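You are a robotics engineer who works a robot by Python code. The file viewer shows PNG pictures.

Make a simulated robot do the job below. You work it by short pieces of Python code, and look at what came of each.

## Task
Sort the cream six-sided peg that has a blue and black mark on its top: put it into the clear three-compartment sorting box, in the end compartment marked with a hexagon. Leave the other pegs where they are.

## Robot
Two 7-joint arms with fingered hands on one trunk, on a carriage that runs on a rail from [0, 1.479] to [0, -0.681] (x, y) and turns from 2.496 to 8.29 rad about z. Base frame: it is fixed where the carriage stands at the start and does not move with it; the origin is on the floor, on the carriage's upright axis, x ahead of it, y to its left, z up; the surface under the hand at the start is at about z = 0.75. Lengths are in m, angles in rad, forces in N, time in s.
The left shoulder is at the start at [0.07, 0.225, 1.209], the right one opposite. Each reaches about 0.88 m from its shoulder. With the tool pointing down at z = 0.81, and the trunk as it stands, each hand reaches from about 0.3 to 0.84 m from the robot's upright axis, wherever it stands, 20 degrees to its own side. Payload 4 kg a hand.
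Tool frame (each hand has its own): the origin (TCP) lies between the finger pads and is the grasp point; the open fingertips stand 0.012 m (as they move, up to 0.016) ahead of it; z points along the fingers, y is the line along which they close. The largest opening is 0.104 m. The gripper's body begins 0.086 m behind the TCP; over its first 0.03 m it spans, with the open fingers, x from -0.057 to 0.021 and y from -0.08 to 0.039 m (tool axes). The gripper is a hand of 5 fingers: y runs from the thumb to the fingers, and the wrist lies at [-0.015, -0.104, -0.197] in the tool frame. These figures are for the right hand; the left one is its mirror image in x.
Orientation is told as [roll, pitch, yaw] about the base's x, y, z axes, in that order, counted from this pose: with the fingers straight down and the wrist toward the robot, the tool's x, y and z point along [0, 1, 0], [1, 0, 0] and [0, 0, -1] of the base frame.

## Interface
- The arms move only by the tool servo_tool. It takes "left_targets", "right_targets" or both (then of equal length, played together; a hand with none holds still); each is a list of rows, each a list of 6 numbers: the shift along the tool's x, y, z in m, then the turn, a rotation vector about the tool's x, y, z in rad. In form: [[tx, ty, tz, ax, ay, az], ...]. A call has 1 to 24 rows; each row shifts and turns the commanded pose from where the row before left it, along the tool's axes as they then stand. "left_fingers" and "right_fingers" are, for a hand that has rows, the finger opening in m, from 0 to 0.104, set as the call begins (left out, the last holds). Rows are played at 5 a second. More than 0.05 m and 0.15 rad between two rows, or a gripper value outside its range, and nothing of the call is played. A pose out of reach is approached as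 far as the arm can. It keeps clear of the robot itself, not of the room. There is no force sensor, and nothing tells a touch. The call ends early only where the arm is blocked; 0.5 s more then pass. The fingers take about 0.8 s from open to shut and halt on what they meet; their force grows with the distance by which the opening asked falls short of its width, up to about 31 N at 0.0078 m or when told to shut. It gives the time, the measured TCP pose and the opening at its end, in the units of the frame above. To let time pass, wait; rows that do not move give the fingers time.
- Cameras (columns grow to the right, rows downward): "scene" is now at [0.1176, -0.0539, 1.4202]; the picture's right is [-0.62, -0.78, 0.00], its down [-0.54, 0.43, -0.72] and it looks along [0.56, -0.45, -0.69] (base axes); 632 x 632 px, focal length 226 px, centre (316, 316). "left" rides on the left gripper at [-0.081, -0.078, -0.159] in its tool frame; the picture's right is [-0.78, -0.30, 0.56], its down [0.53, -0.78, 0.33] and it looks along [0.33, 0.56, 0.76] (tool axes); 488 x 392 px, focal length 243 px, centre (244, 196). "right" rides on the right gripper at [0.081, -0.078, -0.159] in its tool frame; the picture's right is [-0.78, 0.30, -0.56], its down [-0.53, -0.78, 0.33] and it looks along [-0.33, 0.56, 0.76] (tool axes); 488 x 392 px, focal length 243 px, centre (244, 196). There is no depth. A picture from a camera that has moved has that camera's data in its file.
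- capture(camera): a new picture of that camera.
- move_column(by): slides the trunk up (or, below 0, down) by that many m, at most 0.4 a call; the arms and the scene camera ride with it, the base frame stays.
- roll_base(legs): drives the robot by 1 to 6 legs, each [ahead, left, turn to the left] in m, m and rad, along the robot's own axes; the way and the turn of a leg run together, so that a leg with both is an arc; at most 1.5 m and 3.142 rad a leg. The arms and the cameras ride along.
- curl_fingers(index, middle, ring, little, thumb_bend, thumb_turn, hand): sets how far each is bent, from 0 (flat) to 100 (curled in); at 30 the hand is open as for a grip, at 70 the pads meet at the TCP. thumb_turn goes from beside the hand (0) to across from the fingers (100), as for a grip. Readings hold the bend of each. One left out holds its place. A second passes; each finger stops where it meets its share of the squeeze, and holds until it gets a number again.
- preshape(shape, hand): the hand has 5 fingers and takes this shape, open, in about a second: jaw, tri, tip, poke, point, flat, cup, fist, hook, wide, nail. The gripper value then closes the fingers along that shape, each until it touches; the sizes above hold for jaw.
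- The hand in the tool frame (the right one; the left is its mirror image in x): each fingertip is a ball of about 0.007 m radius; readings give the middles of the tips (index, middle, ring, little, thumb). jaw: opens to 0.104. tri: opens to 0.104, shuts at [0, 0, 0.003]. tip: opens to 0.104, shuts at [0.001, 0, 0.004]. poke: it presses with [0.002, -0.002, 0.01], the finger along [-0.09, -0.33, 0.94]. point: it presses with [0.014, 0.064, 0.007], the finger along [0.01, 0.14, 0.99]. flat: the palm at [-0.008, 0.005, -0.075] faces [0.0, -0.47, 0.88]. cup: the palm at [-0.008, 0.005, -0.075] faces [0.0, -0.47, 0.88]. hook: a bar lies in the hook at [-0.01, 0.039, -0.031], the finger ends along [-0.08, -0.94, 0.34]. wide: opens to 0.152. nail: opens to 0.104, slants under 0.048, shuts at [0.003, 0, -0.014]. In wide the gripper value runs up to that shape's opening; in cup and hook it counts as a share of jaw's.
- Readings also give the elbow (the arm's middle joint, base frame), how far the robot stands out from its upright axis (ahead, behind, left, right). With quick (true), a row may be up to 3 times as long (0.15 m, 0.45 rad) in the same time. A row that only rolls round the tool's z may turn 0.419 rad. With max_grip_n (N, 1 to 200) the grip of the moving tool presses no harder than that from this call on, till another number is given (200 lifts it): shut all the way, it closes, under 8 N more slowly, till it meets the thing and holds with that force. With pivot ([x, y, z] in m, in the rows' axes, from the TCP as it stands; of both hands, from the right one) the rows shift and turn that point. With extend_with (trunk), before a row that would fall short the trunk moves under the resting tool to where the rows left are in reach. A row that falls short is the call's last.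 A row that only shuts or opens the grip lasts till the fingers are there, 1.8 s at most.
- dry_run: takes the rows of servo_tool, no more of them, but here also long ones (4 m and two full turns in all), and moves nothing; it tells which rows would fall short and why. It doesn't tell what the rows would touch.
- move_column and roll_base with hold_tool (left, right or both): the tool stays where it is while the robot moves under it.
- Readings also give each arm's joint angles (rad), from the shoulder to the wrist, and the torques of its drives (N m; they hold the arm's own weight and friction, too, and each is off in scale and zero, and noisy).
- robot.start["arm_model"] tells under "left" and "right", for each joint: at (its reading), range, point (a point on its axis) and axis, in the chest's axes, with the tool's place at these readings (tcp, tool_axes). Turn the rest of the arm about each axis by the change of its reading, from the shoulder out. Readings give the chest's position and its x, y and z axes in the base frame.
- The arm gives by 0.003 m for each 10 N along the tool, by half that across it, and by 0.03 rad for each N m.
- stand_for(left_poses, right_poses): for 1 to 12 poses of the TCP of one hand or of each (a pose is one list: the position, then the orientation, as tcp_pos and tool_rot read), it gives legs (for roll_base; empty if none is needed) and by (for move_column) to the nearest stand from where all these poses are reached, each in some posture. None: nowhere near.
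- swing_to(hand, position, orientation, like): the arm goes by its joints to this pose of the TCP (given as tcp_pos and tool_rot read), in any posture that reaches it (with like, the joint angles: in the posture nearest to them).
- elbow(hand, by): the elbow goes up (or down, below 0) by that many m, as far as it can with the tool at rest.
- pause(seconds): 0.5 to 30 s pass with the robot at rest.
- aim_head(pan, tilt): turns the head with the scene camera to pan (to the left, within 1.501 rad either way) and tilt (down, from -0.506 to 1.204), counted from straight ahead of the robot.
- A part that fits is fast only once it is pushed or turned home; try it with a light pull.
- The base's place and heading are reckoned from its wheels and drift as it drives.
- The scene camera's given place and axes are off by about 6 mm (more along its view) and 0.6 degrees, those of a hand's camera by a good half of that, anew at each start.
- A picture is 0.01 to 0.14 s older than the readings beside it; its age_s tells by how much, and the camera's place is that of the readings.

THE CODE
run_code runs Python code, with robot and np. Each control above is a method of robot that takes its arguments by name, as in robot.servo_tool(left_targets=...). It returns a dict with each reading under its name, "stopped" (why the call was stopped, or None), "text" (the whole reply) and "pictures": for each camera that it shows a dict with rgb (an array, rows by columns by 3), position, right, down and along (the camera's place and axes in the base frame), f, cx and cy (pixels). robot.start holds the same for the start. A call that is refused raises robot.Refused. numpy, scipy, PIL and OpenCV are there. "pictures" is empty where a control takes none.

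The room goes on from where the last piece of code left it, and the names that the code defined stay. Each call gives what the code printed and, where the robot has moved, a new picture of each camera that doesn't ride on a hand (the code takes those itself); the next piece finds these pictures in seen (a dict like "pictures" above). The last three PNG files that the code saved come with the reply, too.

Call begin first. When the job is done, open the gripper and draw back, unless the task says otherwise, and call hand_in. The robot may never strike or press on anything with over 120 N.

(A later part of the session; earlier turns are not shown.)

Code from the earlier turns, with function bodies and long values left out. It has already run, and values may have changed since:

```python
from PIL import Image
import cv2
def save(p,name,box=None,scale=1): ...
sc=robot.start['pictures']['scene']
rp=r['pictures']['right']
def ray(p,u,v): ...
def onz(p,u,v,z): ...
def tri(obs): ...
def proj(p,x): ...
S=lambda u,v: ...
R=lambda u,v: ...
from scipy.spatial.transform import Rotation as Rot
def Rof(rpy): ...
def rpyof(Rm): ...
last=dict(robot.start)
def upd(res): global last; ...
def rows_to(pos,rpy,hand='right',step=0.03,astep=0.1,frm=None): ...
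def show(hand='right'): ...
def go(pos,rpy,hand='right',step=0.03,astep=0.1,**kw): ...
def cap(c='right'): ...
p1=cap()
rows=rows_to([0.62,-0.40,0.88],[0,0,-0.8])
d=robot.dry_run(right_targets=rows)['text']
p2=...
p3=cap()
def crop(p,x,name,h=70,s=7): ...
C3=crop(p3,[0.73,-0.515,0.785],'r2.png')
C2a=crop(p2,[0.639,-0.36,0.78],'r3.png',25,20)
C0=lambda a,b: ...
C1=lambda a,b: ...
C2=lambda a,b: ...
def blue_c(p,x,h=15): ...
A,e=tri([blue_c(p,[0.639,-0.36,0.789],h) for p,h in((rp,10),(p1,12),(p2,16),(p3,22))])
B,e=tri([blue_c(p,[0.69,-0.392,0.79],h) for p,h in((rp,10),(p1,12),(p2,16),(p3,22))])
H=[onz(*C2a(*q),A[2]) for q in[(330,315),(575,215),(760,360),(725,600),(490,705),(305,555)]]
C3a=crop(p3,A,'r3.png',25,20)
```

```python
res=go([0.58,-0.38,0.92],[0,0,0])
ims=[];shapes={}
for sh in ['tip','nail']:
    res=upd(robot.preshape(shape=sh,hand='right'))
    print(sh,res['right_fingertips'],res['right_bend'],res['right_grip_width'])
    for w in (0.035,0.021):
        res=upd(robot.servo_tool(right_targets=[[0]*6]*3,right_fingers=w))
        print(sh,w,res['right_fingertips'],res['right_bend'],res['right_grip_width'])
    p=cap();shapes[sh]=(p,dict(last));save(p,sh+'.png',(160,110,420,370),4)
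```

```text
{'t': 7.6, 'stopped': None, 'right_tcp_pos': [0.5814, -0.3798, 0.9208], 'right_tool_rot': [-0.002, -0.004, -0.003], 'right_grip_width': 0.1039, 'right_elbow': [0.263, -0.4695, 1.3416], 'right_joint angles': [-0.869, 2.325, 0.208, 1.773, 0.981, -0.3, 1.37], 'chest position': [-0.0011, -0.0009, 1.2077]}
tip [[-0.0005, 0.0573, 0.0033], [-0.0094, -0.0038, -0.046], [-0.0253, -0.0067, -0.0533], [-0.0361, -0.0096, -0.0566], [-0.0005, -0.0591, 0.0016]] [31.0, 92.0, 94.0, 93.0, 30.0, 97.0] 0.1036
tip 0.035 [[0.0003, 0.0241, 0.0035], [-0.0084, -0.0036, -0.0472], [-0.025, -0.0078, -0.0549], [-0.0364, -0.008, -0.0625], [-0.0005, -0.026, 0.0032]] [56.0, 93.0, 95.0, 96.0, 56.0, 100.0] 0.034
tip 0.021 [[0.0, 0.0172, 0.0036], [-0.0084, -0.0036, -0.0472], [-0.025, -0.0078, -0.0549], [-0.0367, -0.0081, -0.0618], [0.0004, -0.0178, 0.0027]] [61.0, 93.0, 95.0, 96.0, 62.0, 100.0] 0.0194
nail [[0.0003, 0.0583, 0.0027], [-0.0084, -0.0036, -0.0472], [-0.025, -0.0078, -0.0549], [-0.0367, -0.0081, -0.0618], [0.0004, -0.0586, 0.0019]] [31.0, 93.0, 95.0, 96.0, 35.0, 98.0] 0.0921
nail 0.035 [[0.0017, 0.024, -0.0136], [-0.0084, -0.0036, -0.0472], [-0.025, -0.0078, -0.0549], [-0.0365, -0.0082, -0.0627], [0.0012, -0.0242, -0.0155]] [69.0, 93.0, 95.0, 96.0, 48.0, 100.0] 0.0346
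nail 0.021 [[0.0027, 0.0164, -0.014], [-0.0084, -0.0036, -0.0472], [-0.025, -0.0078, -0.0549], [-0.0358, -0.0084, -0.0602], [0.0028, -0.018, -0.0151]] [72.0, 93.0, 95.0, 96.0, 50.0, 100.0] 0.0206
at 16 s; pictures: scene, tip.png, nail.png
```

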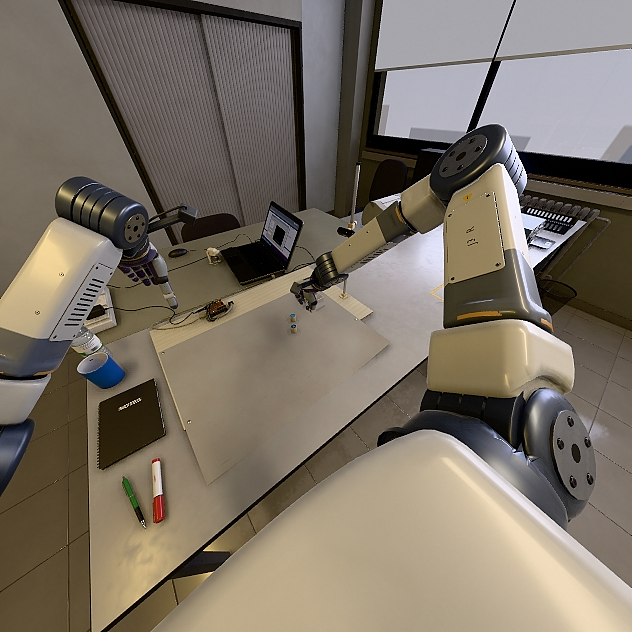

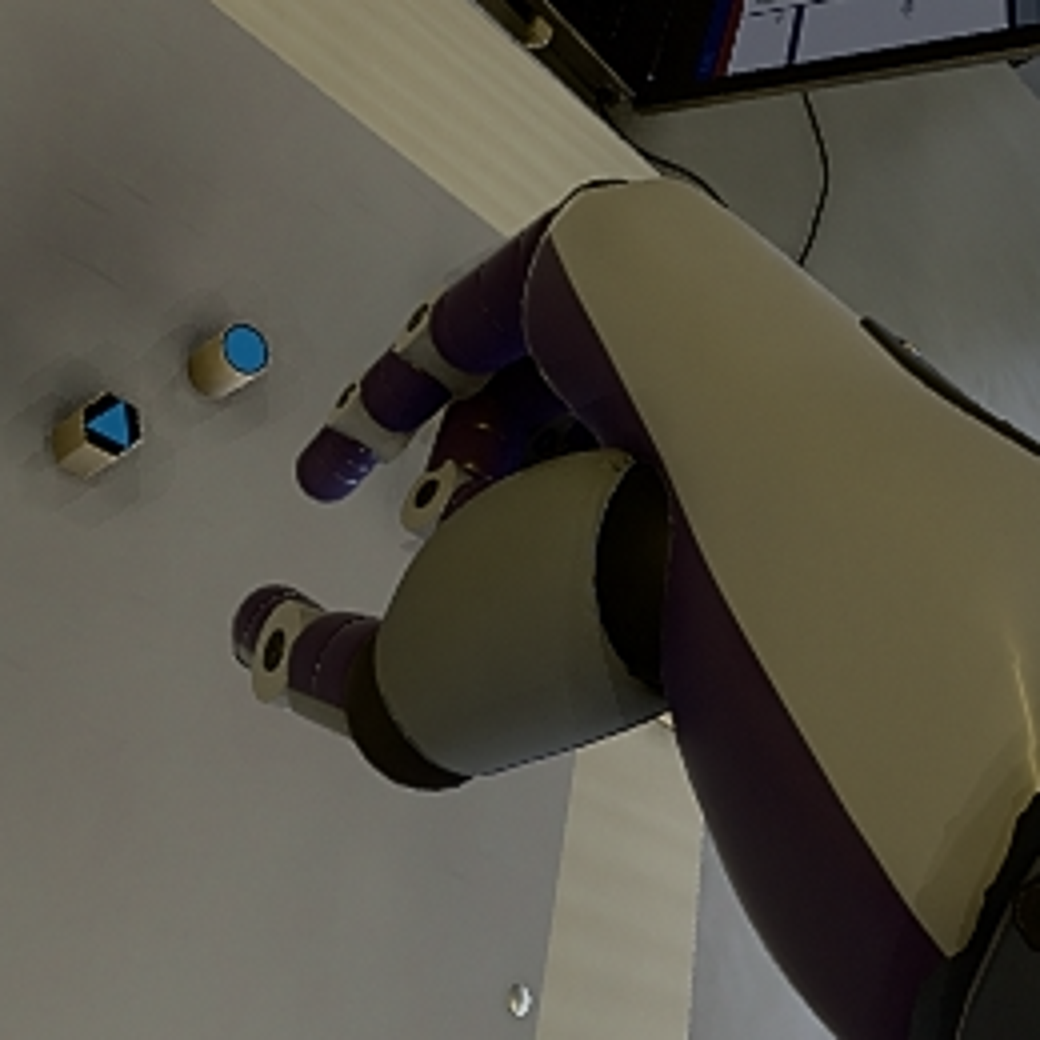

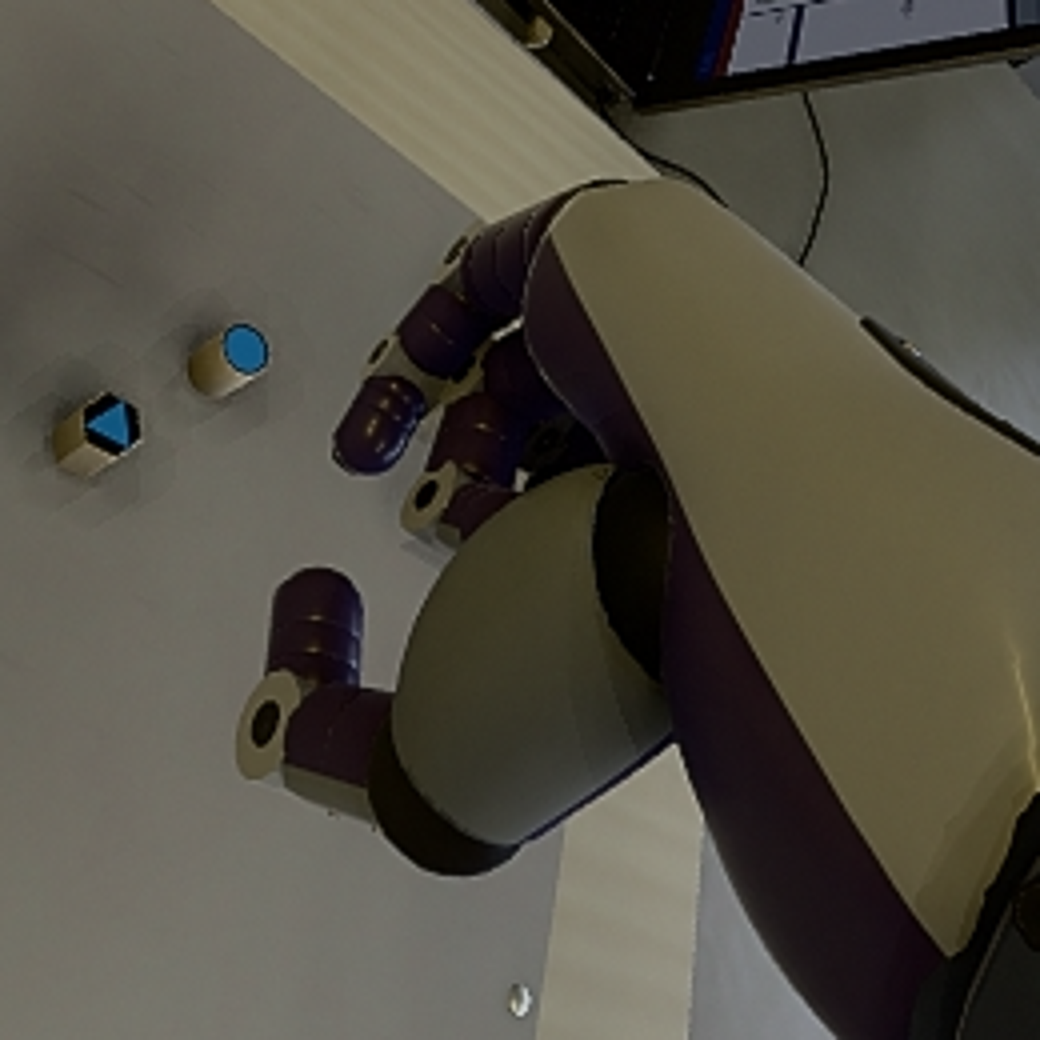

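```python
from scipy.optimize import least_squares
pt,lt=shapes['tip'];pn,ln=shapes['nail']
def t2b(l,x): return np.array(l['right_tcp_pos'])+Rof(l['right_tool_rot'])@np.array(x)
fing=[(pt,t2b(lt,lt['right_fingertips'][0]),160+329/4,110+467/4),(pt,t2b(lt,lt['right_fingertips'][4]),160+275/4,110+627/4),
      (pn,t2b(ln,ln['right_fingertips'][0]),160+368/4,110+438/4),(pn,t2b(ln,ln['right_fingertips'][4]),160+318/4,110+612/4)]
for p,x,u,v in fing: print(np.array(proj(p,x))-[u,v])
views=[(rp,10),(p1,12),(p2,16),(p3,22),(pt,12)]
tracks={'A':[blue_c(p,[0.639,-0.36,0.789],h) for p,h in views],'B':[blue_c(p,[0.69,-0.392,0.79],h) for p,h in views],
'dnL':[C0(608,279),C2(470,549),C3(392,455)],'dnR':[C0(738,374),C2(699,517),C3(703,453)],'dfL':[C0(640,200),C2(385,344),C3(325,213)],
'dfR':[C0(767,291),C2(618,336),C3(635,237)],'rnL':[C0(568,346),C3(474,697)],'rfL':[C0(676,108),C2(316,128),(p3,349/2,169/2)],'rfR':[C0(803,213),C2(568,141),C3(595,22)],
'dnLb':[C2(362,652),C3(293,572)],'dfLb':[C2(287,462),C3(234,355)],
'screw':[R(479,474),(p1,590/2,722/2),(pt,160+520/4,110+1000/4)],
'dot':[R(396,119),(p1,451/2,177/2),(p2,38/2,43/2)],
'matc':[C0(872,312),C3(672,44)],
'bcorner':[R(603,265),(p2,507/2,88/2),(p3,499/2,95/2)]}
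def corr(p,th):
    M=np.array([p['right'],p['down'],p['along']]).T
    M2=M@Rot.from_rotvec(th[3:6]).as_matrix()
    q=dict(p);q['position']=np.array(p['position'])+M@th[:3];q['right'],q['down'],q['along']=M2.T
    return q
def resid(th,wf=1.0):
    r_=[]
    for k,ob in tracks.items():
        x,e=tri([(corr(p,th),u,v) for p,u,v in ob]);r_+=list(np.ravel(e2(x,ob,th))*(2 if k in 'AB' else 1))
    for p,x,u,v in fing: r_+=list(wf*(np.array(proj(corr(p,th),x))-[u,v]))
    r_+=list(th[:3]/0.004*0.5)+list(th[3:6]/0.007*0.5)
    return np.array(r_)
def e2(x,ob,th): return [np.array(proj(corr(p,th),x))-[u,v] for p,u,v in ob]
sol=least_squares(resid,np.zeros(6),x_scale=0.003,diff_step=None);TH=sol.x;print(TH,np.sqrt(np.mean(resid(np.zeros(6))**2)),np.sqrt(np.mean(sol.fun**2)))
P={}
for k,ob in tracks.items():
    P[k],e=tri([(corr(p,TH),u,v) for p,u,v in ob]);print(k,P[k],np.ravel(e))
for p,x,u,v in fing: print(np.array(proj(corr(p,TH),x))-[u,v])
# rectified side view on the plane x_tool=0
def side(p,l,xt,name):
    q=corr(p,TH);ys=np.arange(-0.07,0.07,0.00015);zs=np.arange(-0.08,0.04,0.00015)
    Y,Z=np.meshgrid(ys,zs);X=np.array(l['right_tcp_pos'])+np.stack([Y*0+xt,Y,Z],-1)@Rof(l['right_tool_rot']).T-q['position']
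    zz=X@q['along'];U=q['cx']+q['f']*(X@q['right'])/zz-0.5;V=q['cy']+q['f']*(X@q['down'])/zz-0.5
    im=cv2.remap(np.asarray(p['rgb']).astype(np.uint8),U.astype(np.float32),V.astype(np.float32),cv2.INTER_CUBIC)
    im=(255*(im/255.)**0.6).astype(np.uint8)
    for y in np.arange(-0.07,0.07,0.01): cv2.line(im,(int((y+0.07)/0.00015),0),(int((y+0.07)/0.00015),len(zs)),(255,255,0) if abs(y)<1e-6 else (0,160,0),1)
    for z in np.arange(-0.08,0.04,0.01): cv2.line(im,(0,int((z+0.08)/0.00015)),(len(ys),int((z+0.08)/0.00015)),(255,255,0) if abs(z)<1e-6 else (0,160,0),1)
    Image.fromarray(im).save(name)
side(pt,lt,0.008,'side.png')
```

```text
[ 3.1098 -1.7978]
[ 3.1681 -3.2284]
[ 3.1055 -0.8405]
[ 2.9104 -3.794 ]
[ 0.0022 -0.0016  0.005  -0.0027  0.0012  0.0072] 1.270946179228863 0.45506234019458053
A [ 0.6422 -0.3649  0.7891] [ 0.07  0.05 -0.77 -0.23  0.6  -0.33 -0.25  0.16  0.3   0.05]
B [ 0.6946 -0.3964  0.7888] [-0.    0.04 -0.67 -0.18  0.46 -0.34 -0.12  0.23  0.36  0.03]
dnL [ 0.7287 -0.492   0.8035] [-0.68  0.2   0.45 -0.84  0.45 -0.12]
dnR [ 0.7272 -0.5484  0.8081] [-0.07  0.12  0.42 -0.18 -0.47 -0.06]
dfL [ 0.7729 -0.4917  0.8019] [-0.21  0.05  0.04 -0.45  0.28  0.24]
dfR [ 0.7701 -0.5474  0.808 ] [-0.06  0.12  0.44 -0.39 -0.53  0.18]
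rnL [ 0.6833 -0.4876  0.8157] [ 0.08  0.01 -0.14  0.13]
rfL [ 0.8127 -0.4871  0.8118] [ 0.02  0.02  0.1  -0.21 -0.2   0.25]
rfR [ 0.8114 -0.5479  0.814 ] [ 0.4  -0.19 -0.09  0.57 -0.42  0.11]
dnLb [ 0.7274 -0.4909  0.7595] [-0.   -0.25 -0.04  0.31]
dfLb [ 0.7703 -0.4891  0.7608] [-0.03  0.15  0.03 -0.15]
screw [ 0.5382 -0.6057  0.7589] [ 0.11 -0.04 -0.47  0.05  0.32  0.06]
dot [ 0.9254 -0.3129  0.7639] [ 0.2   0.06 -0.3  -0.53  0.81  0.84]
matc [ 0.8606 -0.6173  0.7577] [ 0.28 -0.15 -0.31  0.51]
bcorner [ 0.9866 -0.6961  0.7632] [-0.07  0.3   0.56  0.54 -0.64 -1.18]
[0.4038 0.2888]
[0.0859 0.3077]
[0.4036 1.228 ]
[-0.1824 -0.0974]
at 16 s; pictures: side.png
```

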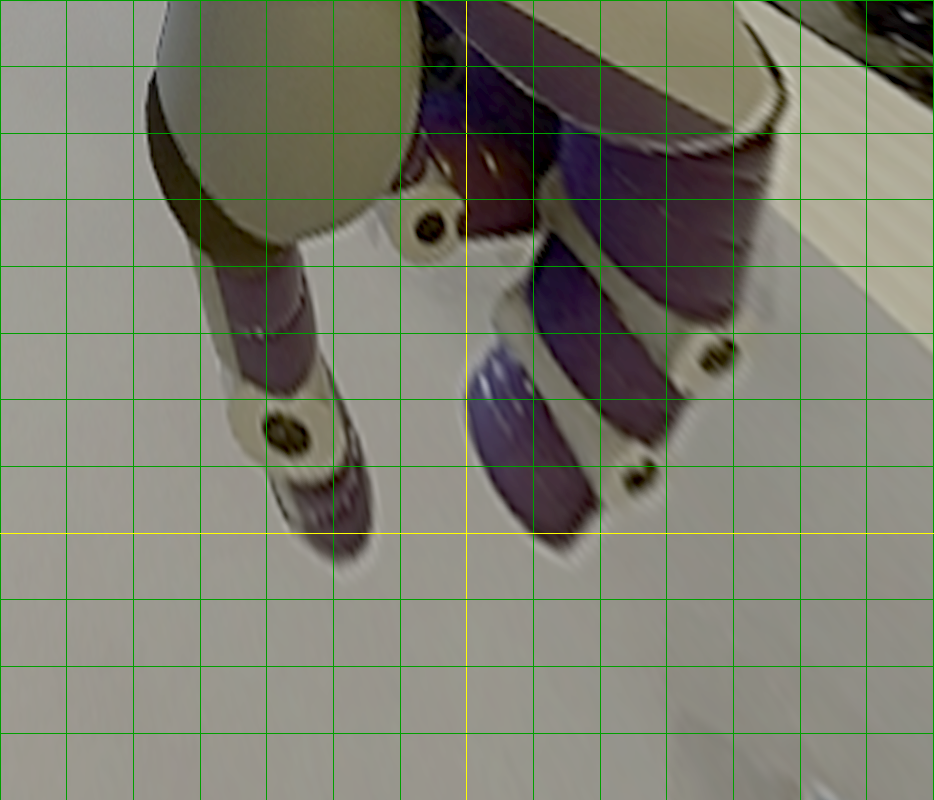

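```python
def vline(obs):
    A_=[];b=[]
    for p,u,v in obs:
        o,d=ray(p,u,v);n=np.array([-d[1],d[0]]);n/=np.linalg.norm(n);A_.append(n);b.append(n@o[:2])
    return np.linalg.lstsq(np.array(A_),np.array(b),rcond=None)[0]
K=lambda p:corr(p,TH)
print('pole',vline([(K(p2),345,157.5),(K(p2),440,110),(K(p3),350,165),(K(p3),450,122),(K(rp),450,112),(K(rp),365,157),S(628,300),S(650,50)]))
A=P['A']
for f,qs in ((C2a,[(330,315),(575,215),(760,360),(725,600),(490,705),(305,555)]),(C3a,[(235,300),(600,232),(828,430),(700,745),(325,840),(68,625)])):
    H=np.array([onz(K(f(*q)[0]),*f(*q)[1:],A[2]) for q in qs]);c=H.mean(0)
    print(c,[round(np.linalg.norm((h-c)[:2]),4) for h in H],[round(np.degrees(np.arctan2(*(h-c)[1::-1])),1) for h in H])
for z in (0.812,0.814,0.816):
    print(z,[onz(K(o[0]),o[1],o[2],z) for o in (C0(722,459),C3(474,697),C3(750,668),C3(785,610),C3(595,22))])
cur=(last['right_tcp_pos'],last['right_tool_rot'])
way=[([0.642,-0.365,0.87],[0,0,-0.96]),([0.642,-0.365,0.785],[0,0,-0.96]),([0.642,-0.365,0.87],[0,0,-0.96]),([0.706,-0.518,0.87],[0,0,-1.0]),([0.706,-0.518,0.812],[0,0,-1.0])]
rows=[]
for w in way: rows+=rows_to(*w,frm=cur,step=0.05,astep=0.15);cur=w
print(len(rows));print(robot.dry_run(right_targets=rows)['text'])
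```

```text
pole [ 0.6759 -0.6623]
[ 0.6417 -0.3641  0.7891] [np.float64(0.0118), np.float64(0.0119), np.float64(0.0118), np.float64(0.0117), np.float64(0.0118), np.float64(0.0113)] [np.float64(35.9), np.float64(-26.8), np.float64(-85.7), np.float64(-146.4), np.float64(152.7), np.float64(94.6)]
[ 0.6423 -0.3649  0.7891] [np.float64(0.0118), np.float64(0.0113), np.float64(0.0115), np.float64(0.0119), np.float64(0.0115), np.float64(0.0117)] [np.float64(30.6), np.float64(-26.9), np.float64(-86.7), np.float64(-148.5), np.float64(153.4), np.float64(92.4)]
0.812 [array([ 0.6871, -0.5525,  0.812 ]), array([ 0.6846, -0.49  ,  0.812 ]), array([ 0.6853, -0.5424,  0.812 ]), array([ 0.6953, -0.5535,  0.812 ]), array([ 0.8135, -0.5504,  0.812 ])]
0.814 [array([ 0.6852, -0.5516,  0.814 ]), array([ 0.684 , -0.4888,  0.814 ]), array([ 0.6847, -0.5407,  0.814 ]), array([ 0.6945, -0.5518,  0.814 ]), array([ 0.8117, -0.5487,  0.814 ])]
0.816 [array([ 0.6833, -0.5508,  0.816 ]), array([ 0.6833, -0.4877,  0.816 ]), array([ 0.684 , -0.5391,  0.816 ]), array([ 0.6938, -0.55  ,  0.816 ]), array([ 0.8098, -0.547 ,  0.816 ])]
17
right hand would fall short: row 6, 7, 8, 9, 15, 16, 17 (row 6: joint 1, 2 at its end (1 is at the shoulder); short by 0.006 m and 0.052 rad; another posture of the arm reaches the last pose; with extend_with the robot looks for a place from which the rows are in reach)
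right fingertips at the last pose, as now bent (base frame): [[0.718, -0.529, 0.825], [0.696, -0.518, 0.858], [0.681, -0.524, 0.866], [0.671, -0.53, 0.872], [0.698, -0.5, 0.826]]
at 16 s; pictures: scene
```

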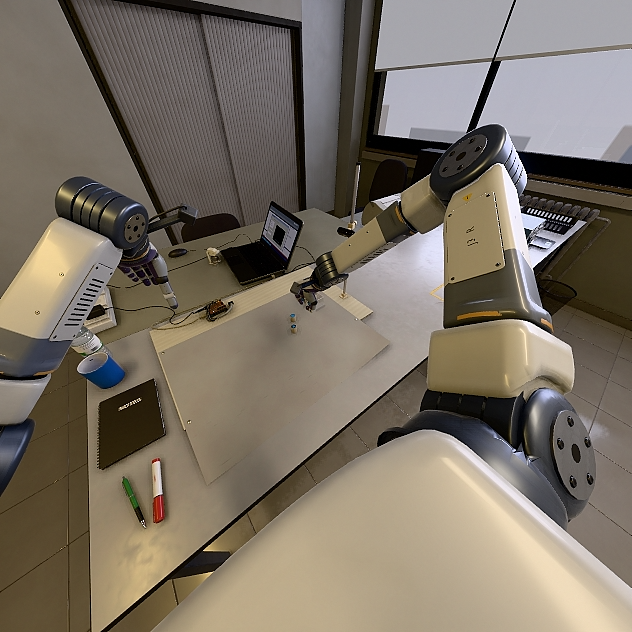

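```python
for dz in (0.06,0.10,0.14):
    cur=(last['right_tcp_pos'],last['right_tool_rot']);rows=[]
    for w in way:
        w=(np.array(w[0])+[0,0,dz],w[1]);rows+=rows_to(*w,frm=cur,step=0.05,astep=0.15);cur=w
    print(dz,len(rows),robot.dry_run(right_targets=rows)['text'])
print(robot.stand_for(right_poses=[list(w[0])+list(w[1]) for w in way])['text'])
```

```text
0.06 17 right hand would fall short: row 8, 9, 16, 17 (row 8: joint 1, 2 at its end (1 is at the shoulder); short by 0.027 m and 0.0 rad; another posture of the arm reaches the last pose; with extend_with the robot looks for a place from which the rows are in reach)
right fingertips at the last pose, as now bent (base frame): [[0.718, -0.529, 0.885], [0.697, -0.518, 0.918], [0.682, -0.525, 0.927], [0.671, -0.53, 0.933], [0.698, -0.501, 0.887]]
0.1 17 right hand would fall short: row 9, 16, 17 (row 9: joint 1, 2 at its end (1 is at the shoulder); short by 0.029 m and 0.0 rad; another posture of the arm reaches the last pose; with extend_with the robot looks for a place from which the rows are in reach)
right fingertips at the last pose, as now bent (base frame): [[0.718, -0.529, 0.925], [0.697, -0.518, 0.958], [0.682, -0.525, 0.966], [0.671, -0.53, 0.972], [0.698, -0.501, 0.926]]
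0.14 17 right hand would fall short: row 17 (row 17: joint 1, 2 at its end (1 is at the shoulder); short by 0.03 m and 0.0 rad; another posture of the arm reaches the last pose; with extend_with the robot looks for a place from which the rows are in reach)
right fingertips at the last pose, as now bent (base frame): [[0.718, -0.529, 0.965], [0.697, -0.518, 0.998], [0.682, -0.525, 1.006], [0.671, -0.53, 1.012], [0.698, -0.501, 0.966]]
legs: [[0.0, -0.15, 0.0], [0.0, 0.0, 0.262]]
by: -0.1
at 16 s; pictures: scene
```

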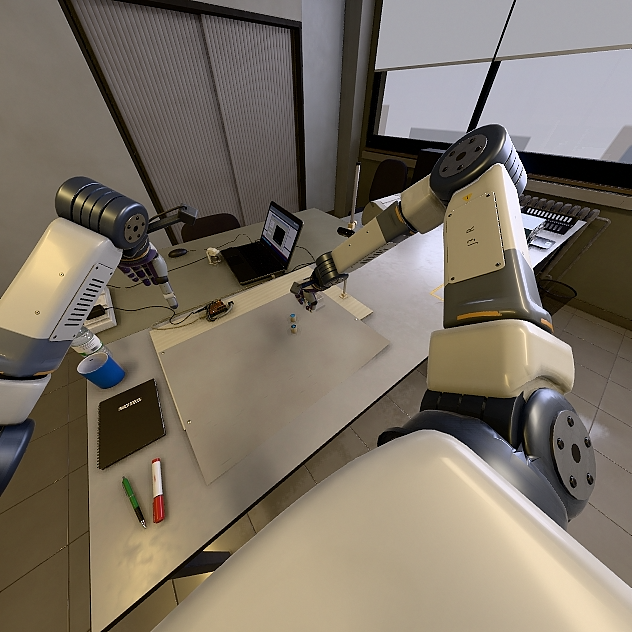

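```python
for dz in (0.18,0.22,0.26):
    cur=(last['right_tcp_pos'],last['right_tool_rot']);rows=[]
    for w in way:
        w=(np.array(w[0])+[0,0,dz],w[1]);rows+=rows_to(*w,frm=cur,step=0.05,astep=0.15);cur=w
    print(dz,len(rows),robot.dry_run(right_targets=rows)['text'])
for n,uv in dict(edge1=(250,510),edge2=(400,380),edge3=(110,625),cup=(108,382),bottle=(97,358),note=(130,420)).items(): print(n,onz(sc,*uv,0.75))
am=robot.start['arm_model']['right']
def fk(q):
    Rm=np.eye(3);t=np.zeros(3);pts=[]
    for i in range(7):
        p=np.array(am['point'][i]);pts.append(Rm@p+t)
        Ri=Rot.from_rotvec(np.array(am['axis'][i])*(q[i]-am['at'][i])).as_matrix()
        t=Rm@(p-Ri@p)+t;Rm=Rm@Ri
    return Rm@np.array(am['tcp'])+t,Rm@np.array(am['tool_axes']).T,np.array(pts)
print(fk(last['right_joint angles'])[0]+last['chest position'],last['right_tcp_pos'])
lo,hi=np.array(am['range']).T
def bestmargin(pos,rpy,cz,cy=0):
    from scipy.optimize import minimize
    def con(x):
        p,Rm,_=fk(x[:7]);return np.r_[p+[0,cy,cz]-pos,0.2*Rot.from_matrix(Rm@Rof(rpy).T).as_rotvec()]
    s=minimize(lambda x:-x[7],np.r_[-1.0,2.3,0.4,1.5,1.1,-0.7,1.8,0],method='SLSQP',constraints=[{'type':'eq','fun':con},{'type':'ineq','fun':lambda x:np.r_[x[:7]-lo-x[7],hi-x[:7]-x[7]]}])
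    return s.success,s.x.round(2),(fk(s.x[:7])[2][3]+[0,cy,cz]).round(2)
for cz in (1.06,1.0,0.95):
    for w in (way[1],way[4]): print(cz,bestmargin(np.array(w[0]),w[1],cz))
```

```text
0.18 17 every row is in reach
right fingertips at the last pose, as now bent (base frame): [[0.718, -0.53, 1.005], [0.697, -0.519, 1.038], [0.682, -0.525, 1.046], [0.671, -0.53, 1.052], [0.698, -0.501, 1.006]]
0.22 17 every row is in reach
right fingertips at the last pose, as now bent (base frame): [[0.718, -0.53, 1.046], [0.697, -0.519, 1.079], [0.682, -0.525, 1.087], [0.671, -0.531, 1.093], [0.698, -0.501, 1.047]]
0.26 17 every row is in reach
right fingertips at the last pose, as now bent (base frame): [[0.718, -0.53, 1.086], [0.697, -0.519, 1.119], [0.682, -0.525, 1.127], [0.671, -0.531, 1.133], [0.698, -0.501, 1.087]]
edge1 [0.2611 0.0226 0.75  ]
edge2 [ 0.2515 -0.5159  0.75  ]
edge3 [0.2738 0.287  0.75  ]
cup [0.8446 0.2408 0.75  ]
bottle [0.9833 0.2619 0.75  ]
note [0.6591 0.2035 0.75  ]
[ 0.5811 -0.3788  0.9211] [0.5813, -0.3797, 0.9208]
1.06 (True, array([-1.13,  2.54,  0.57,  1.5 ,  1.31, -1.03,  1.95,  0.02]), array([ 0.34, -0.41,  1.17]))
1.06 (True, array([-1.2 ,  2.61,  0.28,  0.93,  1.88, -0.76,  1.34, -0.05]), array([ 0.35, -0.39,  1.15]))
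1.0 (True, array([-1.06,  2.47,  0.69,  1.53,  1.33, -1.17,  1.84,  0.1 ]), array([ 0.32, -0.43,  1.12]))
1.0 (True, array([-1.12,  2.53,  0.46,  0.95,  1.74, -0.92,  1.29,  0.03]), array([ 0.33, -0.41,  1.11]))
0.95 (True, array([-1.01,  2.43,  0.79,  1.53,  1.35, -1.28,  1.74,  0.14]), array([ 0.3 , -0.44,  1.08]))
0.95 (True, array([-1.08,  2.49,  0.6 ,  0.92,  1.66, -1.05,  1.23,  0.07]), array([ 0.32, -0.42,  1.07]))
at 16 s; pictures: scene
```

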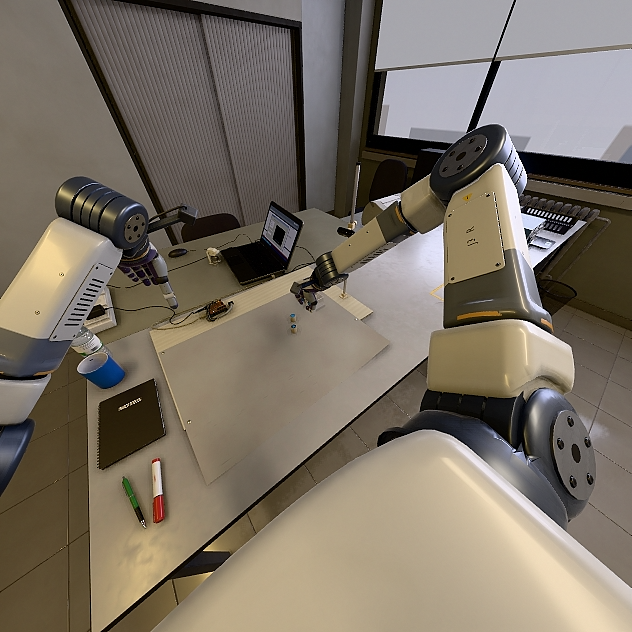

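```python
res=upd(robot.preshape(shape='tip',hand='right'))
res=upd(robot.move_column(by=-0.11,hold_tool='right'));show();print(res['stopped'],res['left_tcp_pos'],res['left_elbow'])
if not res['stopped']:
    res=upd(robot.move_column(by=-0.11,hold_tool='right'));print(res['text'])
```

```text
{'t': 19.5, 'stopped': None, 'right_tcp_pos': [0.5815, -0.3795, 0.921], 'right_tool_rot': [-0.002, -0.004, -0.005], 'right_grip_width': 0.0967, 'right_elbow': [0.2259, -0.4409, 1.3127], 'right_joint angles': [-0.555, 2.454, 0.049, 1.808, 1.749, -0.286, 0.745], 'chest position': [-0.0, -0.0002, 1.0994]}
None [0.6394, -0.0407, 1.009] [0.4054, 0.2151, 1.0358]
t: 21.9
left_tcp_pos: [0.6385, -0.0407, 0.8992]
left_tool_rot: [-0.001, -0.002, 0.0]
left_grip_width: 0.1035
left_shape: jaw
left_bend: [30.0, 30.0, 30.0, 30.0, 30.0, 97.0]
left_fingertips: [[-0.006, 0.0586, 0.0034], [0.0111, 0.0596, 0.004], [0.0278, 0.06, -0.0009], [0.0434, 0.0577, -0.0183], [0.0003, -0.0586, 0.0028]]
left_joint angles: [1.354, 0.014, -0.897, 1.36, 0.557, -1.803, 0.899]
left_joint torques: [18.11, -0.48, 6.05, 1.58, -0.79, 0.47, 0.11]
left_elbow: [0.405, 0.2165, 0.9282]
right_tcp_pos: [0.5816, -0.3798, 0.9211]
right_tool_rot: [-0.002, -0.004, -0.005]
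right_grip_width: 0.0967
right_shape: tip
right_bend: [31.0, 93.0, 95.0, 96.0, 30.0, 97.0]
right_fingertips: [[0.0001, 0.0581, 0.0022], [-0.0084, -0.0036, -0.0472], [-0.025, -0.0078, -0.0549], [-0.0358, -0.0084, -0.0602], [-0.0009, -0.0589, 0.0022]]
right_joint angles: [-0.37, 2.361, 0.206, 1.731, 1.995, -0.632, 0.457]
right_joint torques: [11.75, 9.59, 5.92, -4.14, -0.22, 0.76, 0.03]
right_elbow: [0.179, -0.4633, 1.2099]
trunk travel left (down, up): [-0.484, 0.456]
robot x, y, heading: [0.0001, -0.0014, 0.001]
stands out: [0.715, 0.228, 1.699, 0.901]
chest position: [-0.0005, 0.0006, 0.989]
chest axes: [[1.0, 0.0, -0.0001], [0.0, 1.0, 0.0001], [0.0001, -0.0001, 1.0]]
head pan, tilt: [-0.672, 0.764]
at 22 s; pictures: scene
```

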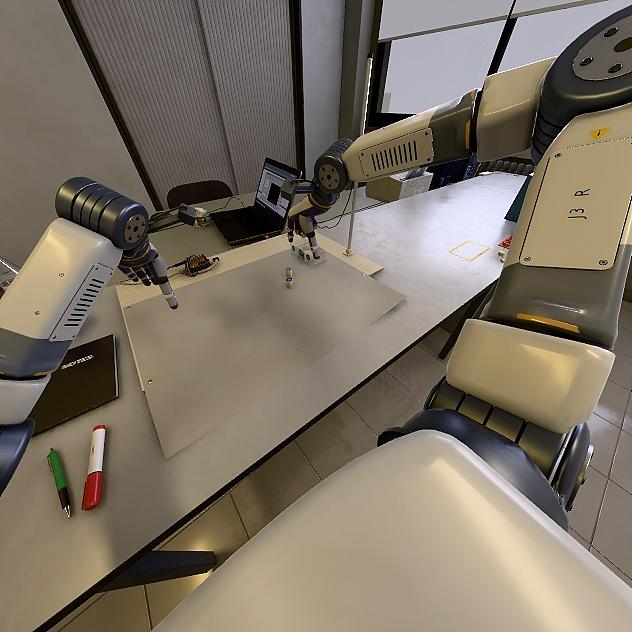

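```python
res=go([0.64,-0.45,0.89],[0,0,-1.0],right_fingers=0.022)
rows=rows_to([0.665,-0.52,0.85],[0,0,-1.0]);print(robot.dry_run(right_targets=rows)['text'])
res=go([0.665,-0.52,0.85],[0,0,-1.0],step=0.02)
p4=cap();l4=dict(last);C4=crop(K(p4),[0.715,-0.519,0.80],'r1.png',60,8)
res=go([0.706,-0.519,0.85],[0,0,-1.0],step=0.02)
p5=cap();l5=dict(last);C5=crop(K(p5),[0.715,-0.519,0.80],'r2.png',60,8)
save(p5,'r3.png',scale=2)
```

```text
{'t': 26.3, 'stopped': None, 'right_tcp_pos': [0.6411, -0.4474, 0.8892], 'right_tool_rot': [-0.002, 0.007, -0.996], 'right_grip_width': 0.0194, 'right_elbow': [0.2686, -0.4423, 1.1579], 'right_joint angles': [-0.798, 2.417, 0.562, 1.395, 1.548, -1.192, 1.504], 'chest position': [-0.0002, 0.0007, 0.9894]}
every row is in reach
right fingertips at the last pose, as now bent (base frame): [[0.674, -0.535, 0.847], [0.654, -0.523, 0.898], [0.639, -0.529, 0.906], [0.629, -0.534, 0.913], [0.654, -0.505, 0.848]]
{'t': 27.7, 'stopped': None, 'right_tcp_pos': [0.6644, -0.5213, 0.8528], 'right_tool_rot': [0.002, 0.003, -0.996], 'right_grip_width': 0.0205, 'right_elbow': [0.2838, -0.4514, 1.1259], 'right_joint angles': [-0.939, 2.374, 0.557, 1.178, 1.552, -1.063, 1.344], 'chest position': [-0.0002, 0.0003, 0.9894]}
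r1.png 120 147 8
{'t': 28.8, 'stopped': None, 'right_tcp_pos': [0.707, -0.5193, 0.8477], 'right_tool_rot': [0.0, -0.004, -1.004], 'right_grip_width': 0.0205, 'right_elbow': [0.3228, -0.4219, 1.1045], 'right_joint angles': [-1.089, 2.485, 0.623, 0.925, 1.641, -1.056, 1.243], 'chest position': [-0.0007, 0.0007, 0.9894]}
r2.png 146 186 8
at 29 s; pictures: scene, r1.png, r2.png, r3.png
```

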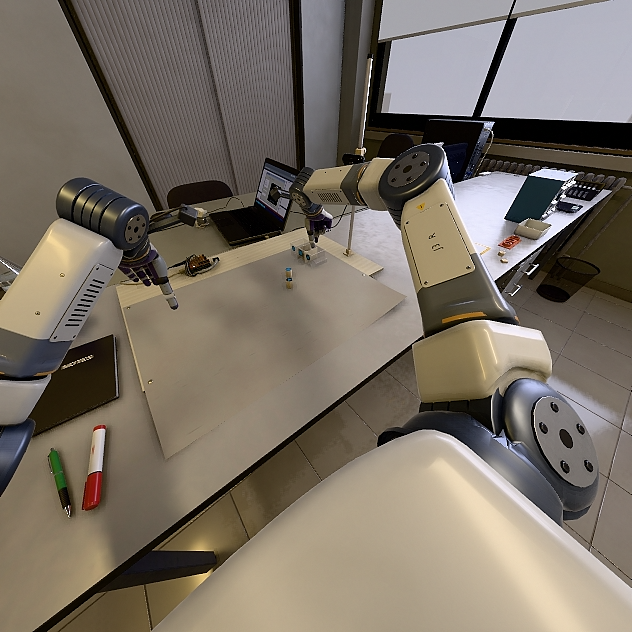

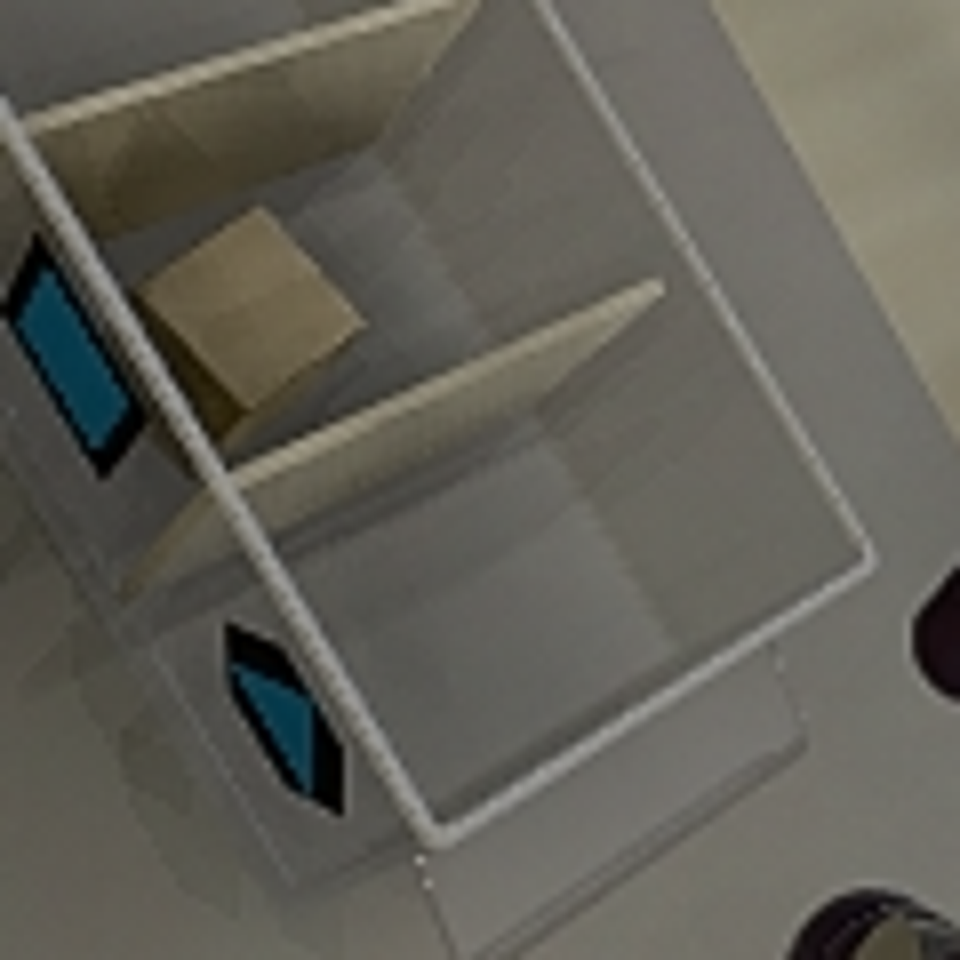

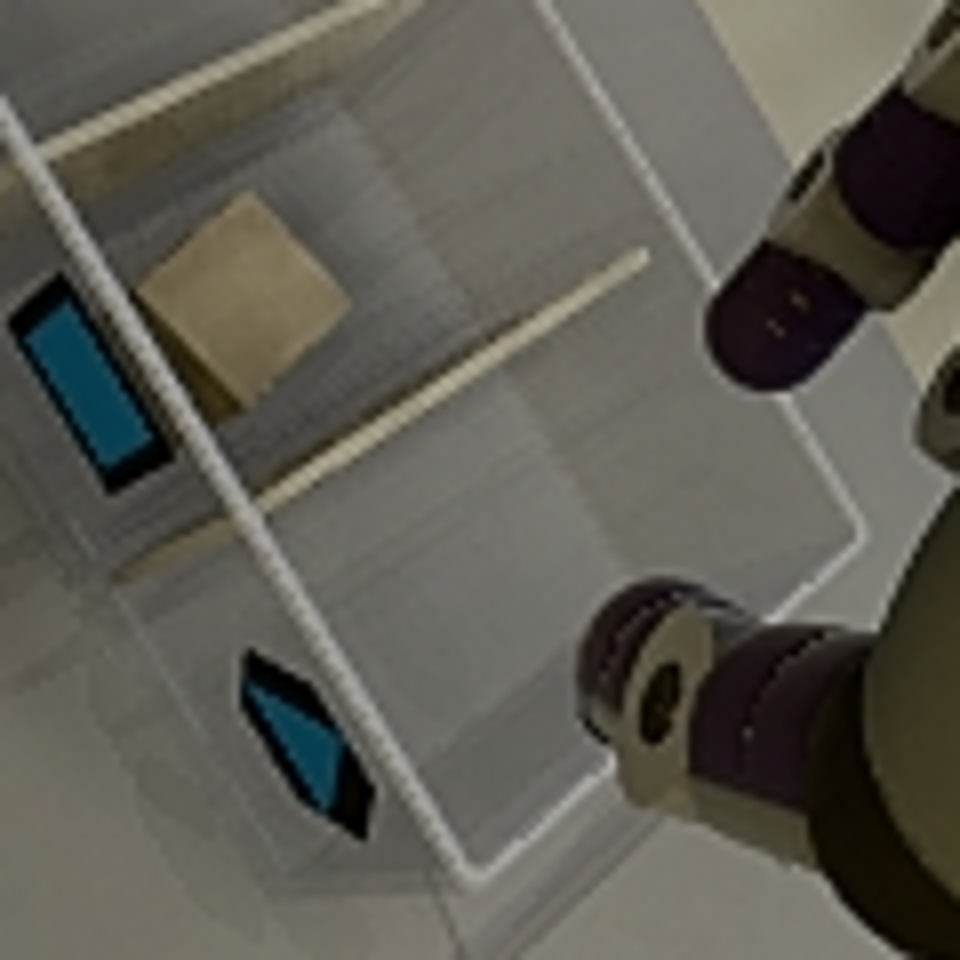

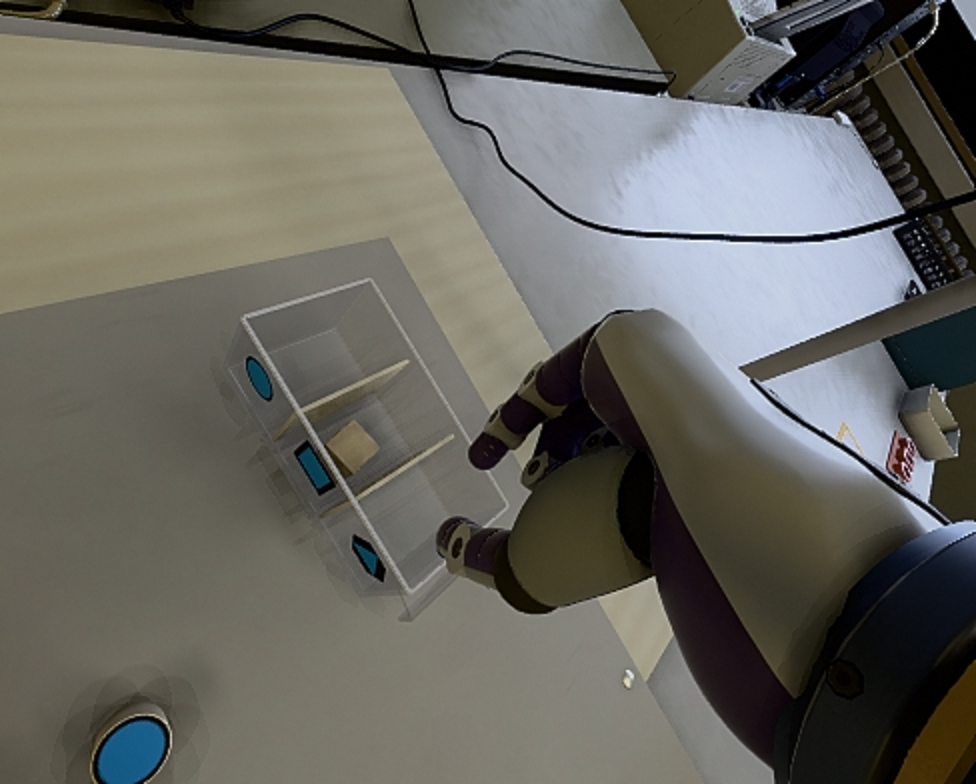

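```python
D4=lambda a,b:(p4,120+a/8,147+b/8);D5=lambda a,b:(p5,146+a/8,186+b/8)
tracks['rnL']+=[D4(440,838),D5(474,876)]
tracks['rnR']=[C0(722,459),D4(872,560),D5(862,530)]
tracks['dnR']+=[D4(662,284),D5(647,254)]
tracks['dnLb']+=[D4(118,603),D5(110,580)]
tracks['rfL']+=[(p5,244/2,318/2)];tracks['rfR']+=[(p5,371/2,280/2)]
tracks['screw']+=[(p5,628/2,678/2)];tracks['matc']+=[(p5,388/2,238/2)]
tracks['sq1']=[C2(474,436),C3(452,337),D4(260,206),D5(249,190)]
tracks['sq2']=[C2(523,510),C3(498,428),D4(368,322),D5(353,300)]
sol=least_squares(resid,TH,x_scale=0.003);TH=sol.x;print(TH,np.sqrt(np.mean(sol.fun**2)))
for k,ob in tracks.items():
    P[k],e=tri([(corr(p,TH),u,v) for p,u,v in ob]);print(k,P[k],np.abs(e).max())
res=go([0.70,-0.51,0.875],[0,0,-1.0],step=0.02)
res=go([0.642,-0.365,0.87],[0,0,-0.99],right_fingers=0.04)
res=go([0.642,-0.365,0.825],[0,0,-0.99],step=0.015)
p6=cap();l6=dict(last);C6=crop(K(p6),[0.642,-0.365,0.80],'r1.png',60,8)
print(onz(K(p6),*blue_c(K(p6),P['A'],22)[1:],P['A'][2]),last['right_fingertips'])
```

```text
[ 0.0023 -0.0018  0.005  -0.0039  0.001   0.01  ] 0.46939872464685595
A [ 0.6425 -0.365   0.7888] 0.7
B [ 0.6949 -0.3967  0.7883] 0.62
dnL [ 0.7289 -0.4926  0.8031] 0.94
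dnR [ 0.7274 -0.5495  0.8074] 0.6
dfL [ 0.7732 -0.4924  0.8014] 0.54
dfR [ 0.7702 -0.5482  0.8076] 0.47
rnL [ 0.6839 -0.4889  0.8145] 1.2
rfL [ 0.8127 -0.4877  0.8117] 0.45
rfR [ 0.8126 -0.5497  0.8128] 0.7
dnLb [ 0.7264 -0.4897  0.7615] 0.97
dfLb [ 0.7702 -0.4893  0.7611] 0.08
screw [ 0.5377 -0.6055  0.7583] 0.49
dot [ 0.9276 -0.3138  0.7625] 0.85
matc [ 0.8611 -0.6187  0.7568] 0.51
bcorner [ 0.9864 -0.6975  0.7627] 1.05
rnR [ 0.6855 -0.5525  0.8131] 0.76
sq1 [ 0.7591 -0.5178  0.7879] 0.62
sq2 [ 0.7413 -0.5223  0.788 ] 0.69
{'t': 29.7, 'stopped': None, 'right_tcp_pos': [0.6982, -0.5109, 0.8766], 'right_tool_rot': [-0.001, -0.008, -1.005], 'right_grip_width': 0.0205, 'right_elbow': [0.3107, -0.4257, 1.1199], 'right_joint angles': [-1.014, 2.477, 0.618, 0.983, 1.634, -1.105, 1.251], 'chest position': [-0.0007, 0.0007, 0.9894]}
{'t': 31.3, 'stopped': None, 'right_tcp_pos': [0.6419, -0.3625, 0.8715], 'right_tool_rot': [-0.001, 0.002, -0.988], 'right_grip_width': 0.0375, 'right_elbow': [0.295, -0.4203, 1.1494], 'right_joint angles': [-0.895, 2.48, 0.73, 1.491, 1.471, -1.302, 1.696], 'chest position': [0.0001, -0.0001, 0.989]}
{'t': 32.6, 'stopped': None, 'right_tcp_pos': [0.6422, -0.3682, 0.8232], 'right_tool_rot': [-0.001, 0.003, -0.987], 'right_grip_width': 0.0375, 'right_elbow': [0.3079, -0.4242, 1.1341], 'right_joint angles': [-0.963, 2.475, 0.696, 1.513, 1.417, -1.232, 1.766], 'chest position': [-0.0001, -0.0, 0.9891]}
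r1.png 161 190 8
[ 0.6415 -0.3642  0.7888] [[0.0003, 0.0275, 0.0038], [-0.0084, -0.0036, -0.0472], [-0.025, -0.0078, -0.0549], [-0.0369, -0.0081, -0.062], [0.0003, -0.0275, 0.0036]]
at 33 s; pictures: scene, r1.png
```

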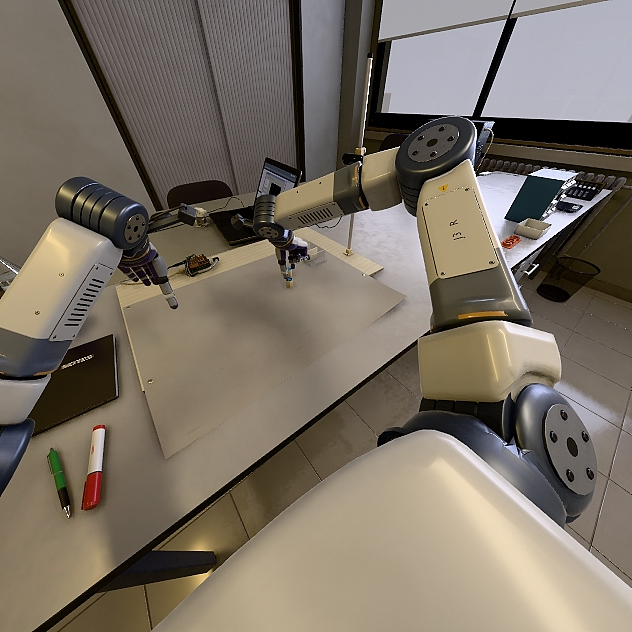

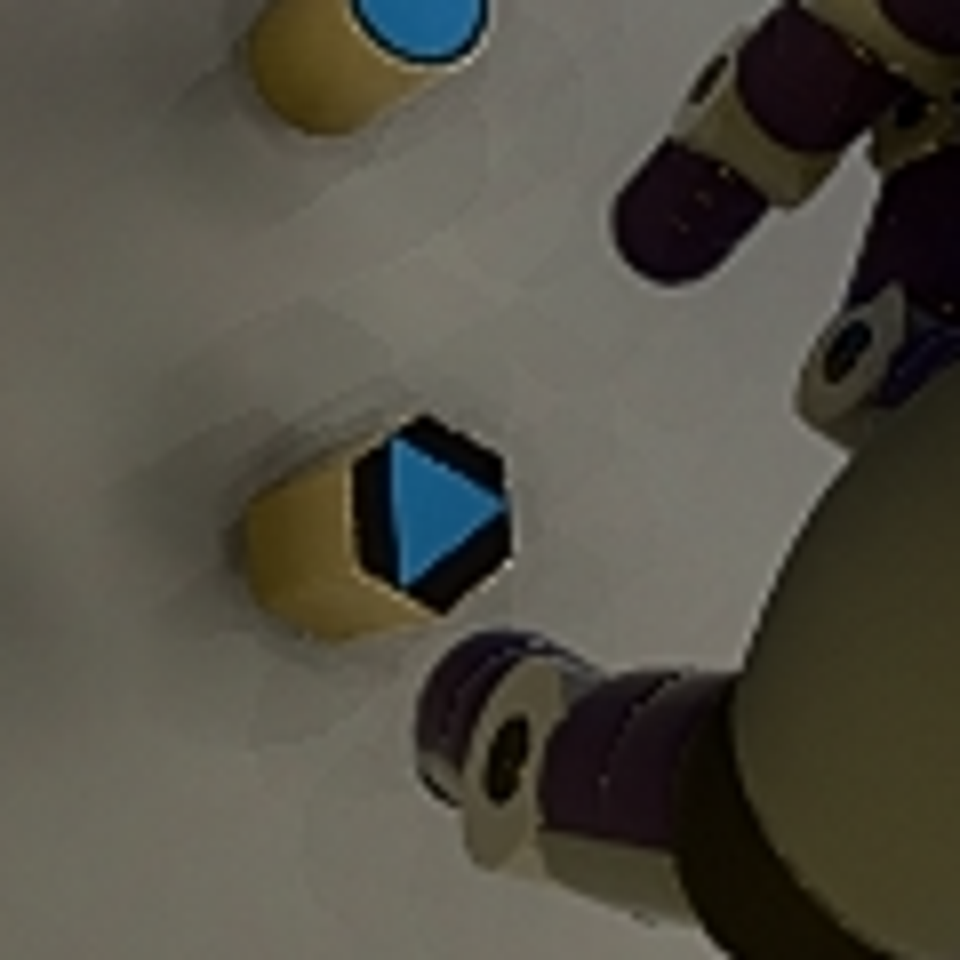

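```python
def fine(pos,rpy,tol=0.0008,n=4,gain=0.7):
    for i in range(n):
        e=np.array(pos)-np.array(last['right_tcp_pos'])
        if np.abs(e).max()<tol: break
        row=np.array(rows_to(pos,rpy,step=0.05)[0])*gain
        upd(robot.servo_tool(right_targets=[[float(x) for x in row],[0]*6]))
        print('  fine',last['right_tcp_pos'],last['right_tool_rot'])
Y=[0,0,-0.995]
res=go([0.642,-0.3655,0.802],Y,step=0.01)
fine([0.642,-0.3645,0.80],Y)
res=go([0.642,-0.3645,0.786],Y,step=0.005)
fine([0.642,-0.3645,0.7855],Y)
p7=cap();l7=dict(last);C7=crop(K(p7),[0.642,-0.365,0.785],'r1.png',60,8)
Am=onz(K(p7),*blue_c(K(p7),P['A'],22)[1:],P['A'][2])
print(Am,Rof(last['right_tool_rot']).T@(Am-last['right_tcp_pos']),last['right_fingertips'])
print('tri',tri([(K(o[0]),o[1],o[2]) for o in [tracks['A'][2],tracks['A'][3]]]+[blue_c(K(p6),P['A'],22),blue_c(K(p7),P['A'],22)]))
```

```text
{'t': 33.6, 'stopped': None, 'right_tcp_pos': [0.6416, -0.3635, 0.8019], 'right_tool_rot': [0.0, 0.003, -0.995], 'right_grip_width': 0.0375, 'right_elbow': [0.3101, -0.4249, 1.1272], 'right_joint angles': [-1.0, 2.485, 0.686, 1.518, 1.396, -1.21, 1.815], 'chest position': [0.0001, -0.0001, 0.9891]}
  fine [0.6412, -0.3661, 0.7995] [0.001, -0.006, -0.995]
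  fine [0.6416, -0.3635, 0.8011] [-0.001, 0.004, -0.995]
  fine [0.6416, -0.3636, 0.801] [-0.001, 0.004, -0.995]
  fine [0.6433, -0.3653, 0.7999] [0.002, -0.005, -0.994]
{'t': 36.6, 'stopped': None, 'right_tcp_pos': [0.6423, -0.3642, 0.7868], 'right_tool_rot': [0.0, 0.003, -0.996], 'right_grip_width': 0.0375, 'right_elbow': [0.3138, -0.4216, 1.1176], 'right_joint angles': [-1.026, 2.489, 0.677, 1.517, 1.379, -1.189, 1.838], 'chest position': [0.0002, -0.0001, 0.9891]}
  fine [0.6407, -0.3638, 0.7845] [0.0, 0.003, -0.996]
  fine [0.6413, -0.3659, 0.7862] [-0.002, -0.004, -0.996]
  fine [0.6412, -0.3641, 0.7845] [-0.002, -0.006, -0.996]
  fine [0.6413, -0.3641, 0.7845] [-0.002, 0.005, -0.995]
r1.png 180 186 8
[ 0.6425 -0.3646  0.7888] [ 0.0007  0.001  -0.0043] [[0.0003, 0.0275, 0.0038], [-0.0084, -0.0036, -0.0472], [-0.025, -0.0078, -0.0549], [-0.0369, -0.0081, -0.062], [0.0003, -0.0275, 0.0036]]
tri (array([ 0.6422, -0.3647,  0.7885]), [array([ 0.25, -0.01]), array([-0.54,  0.79]), array([-0.22, -0.9 ]), array([0.03, 0.36])])
at 39 s; pictures: scene, r1.png
```

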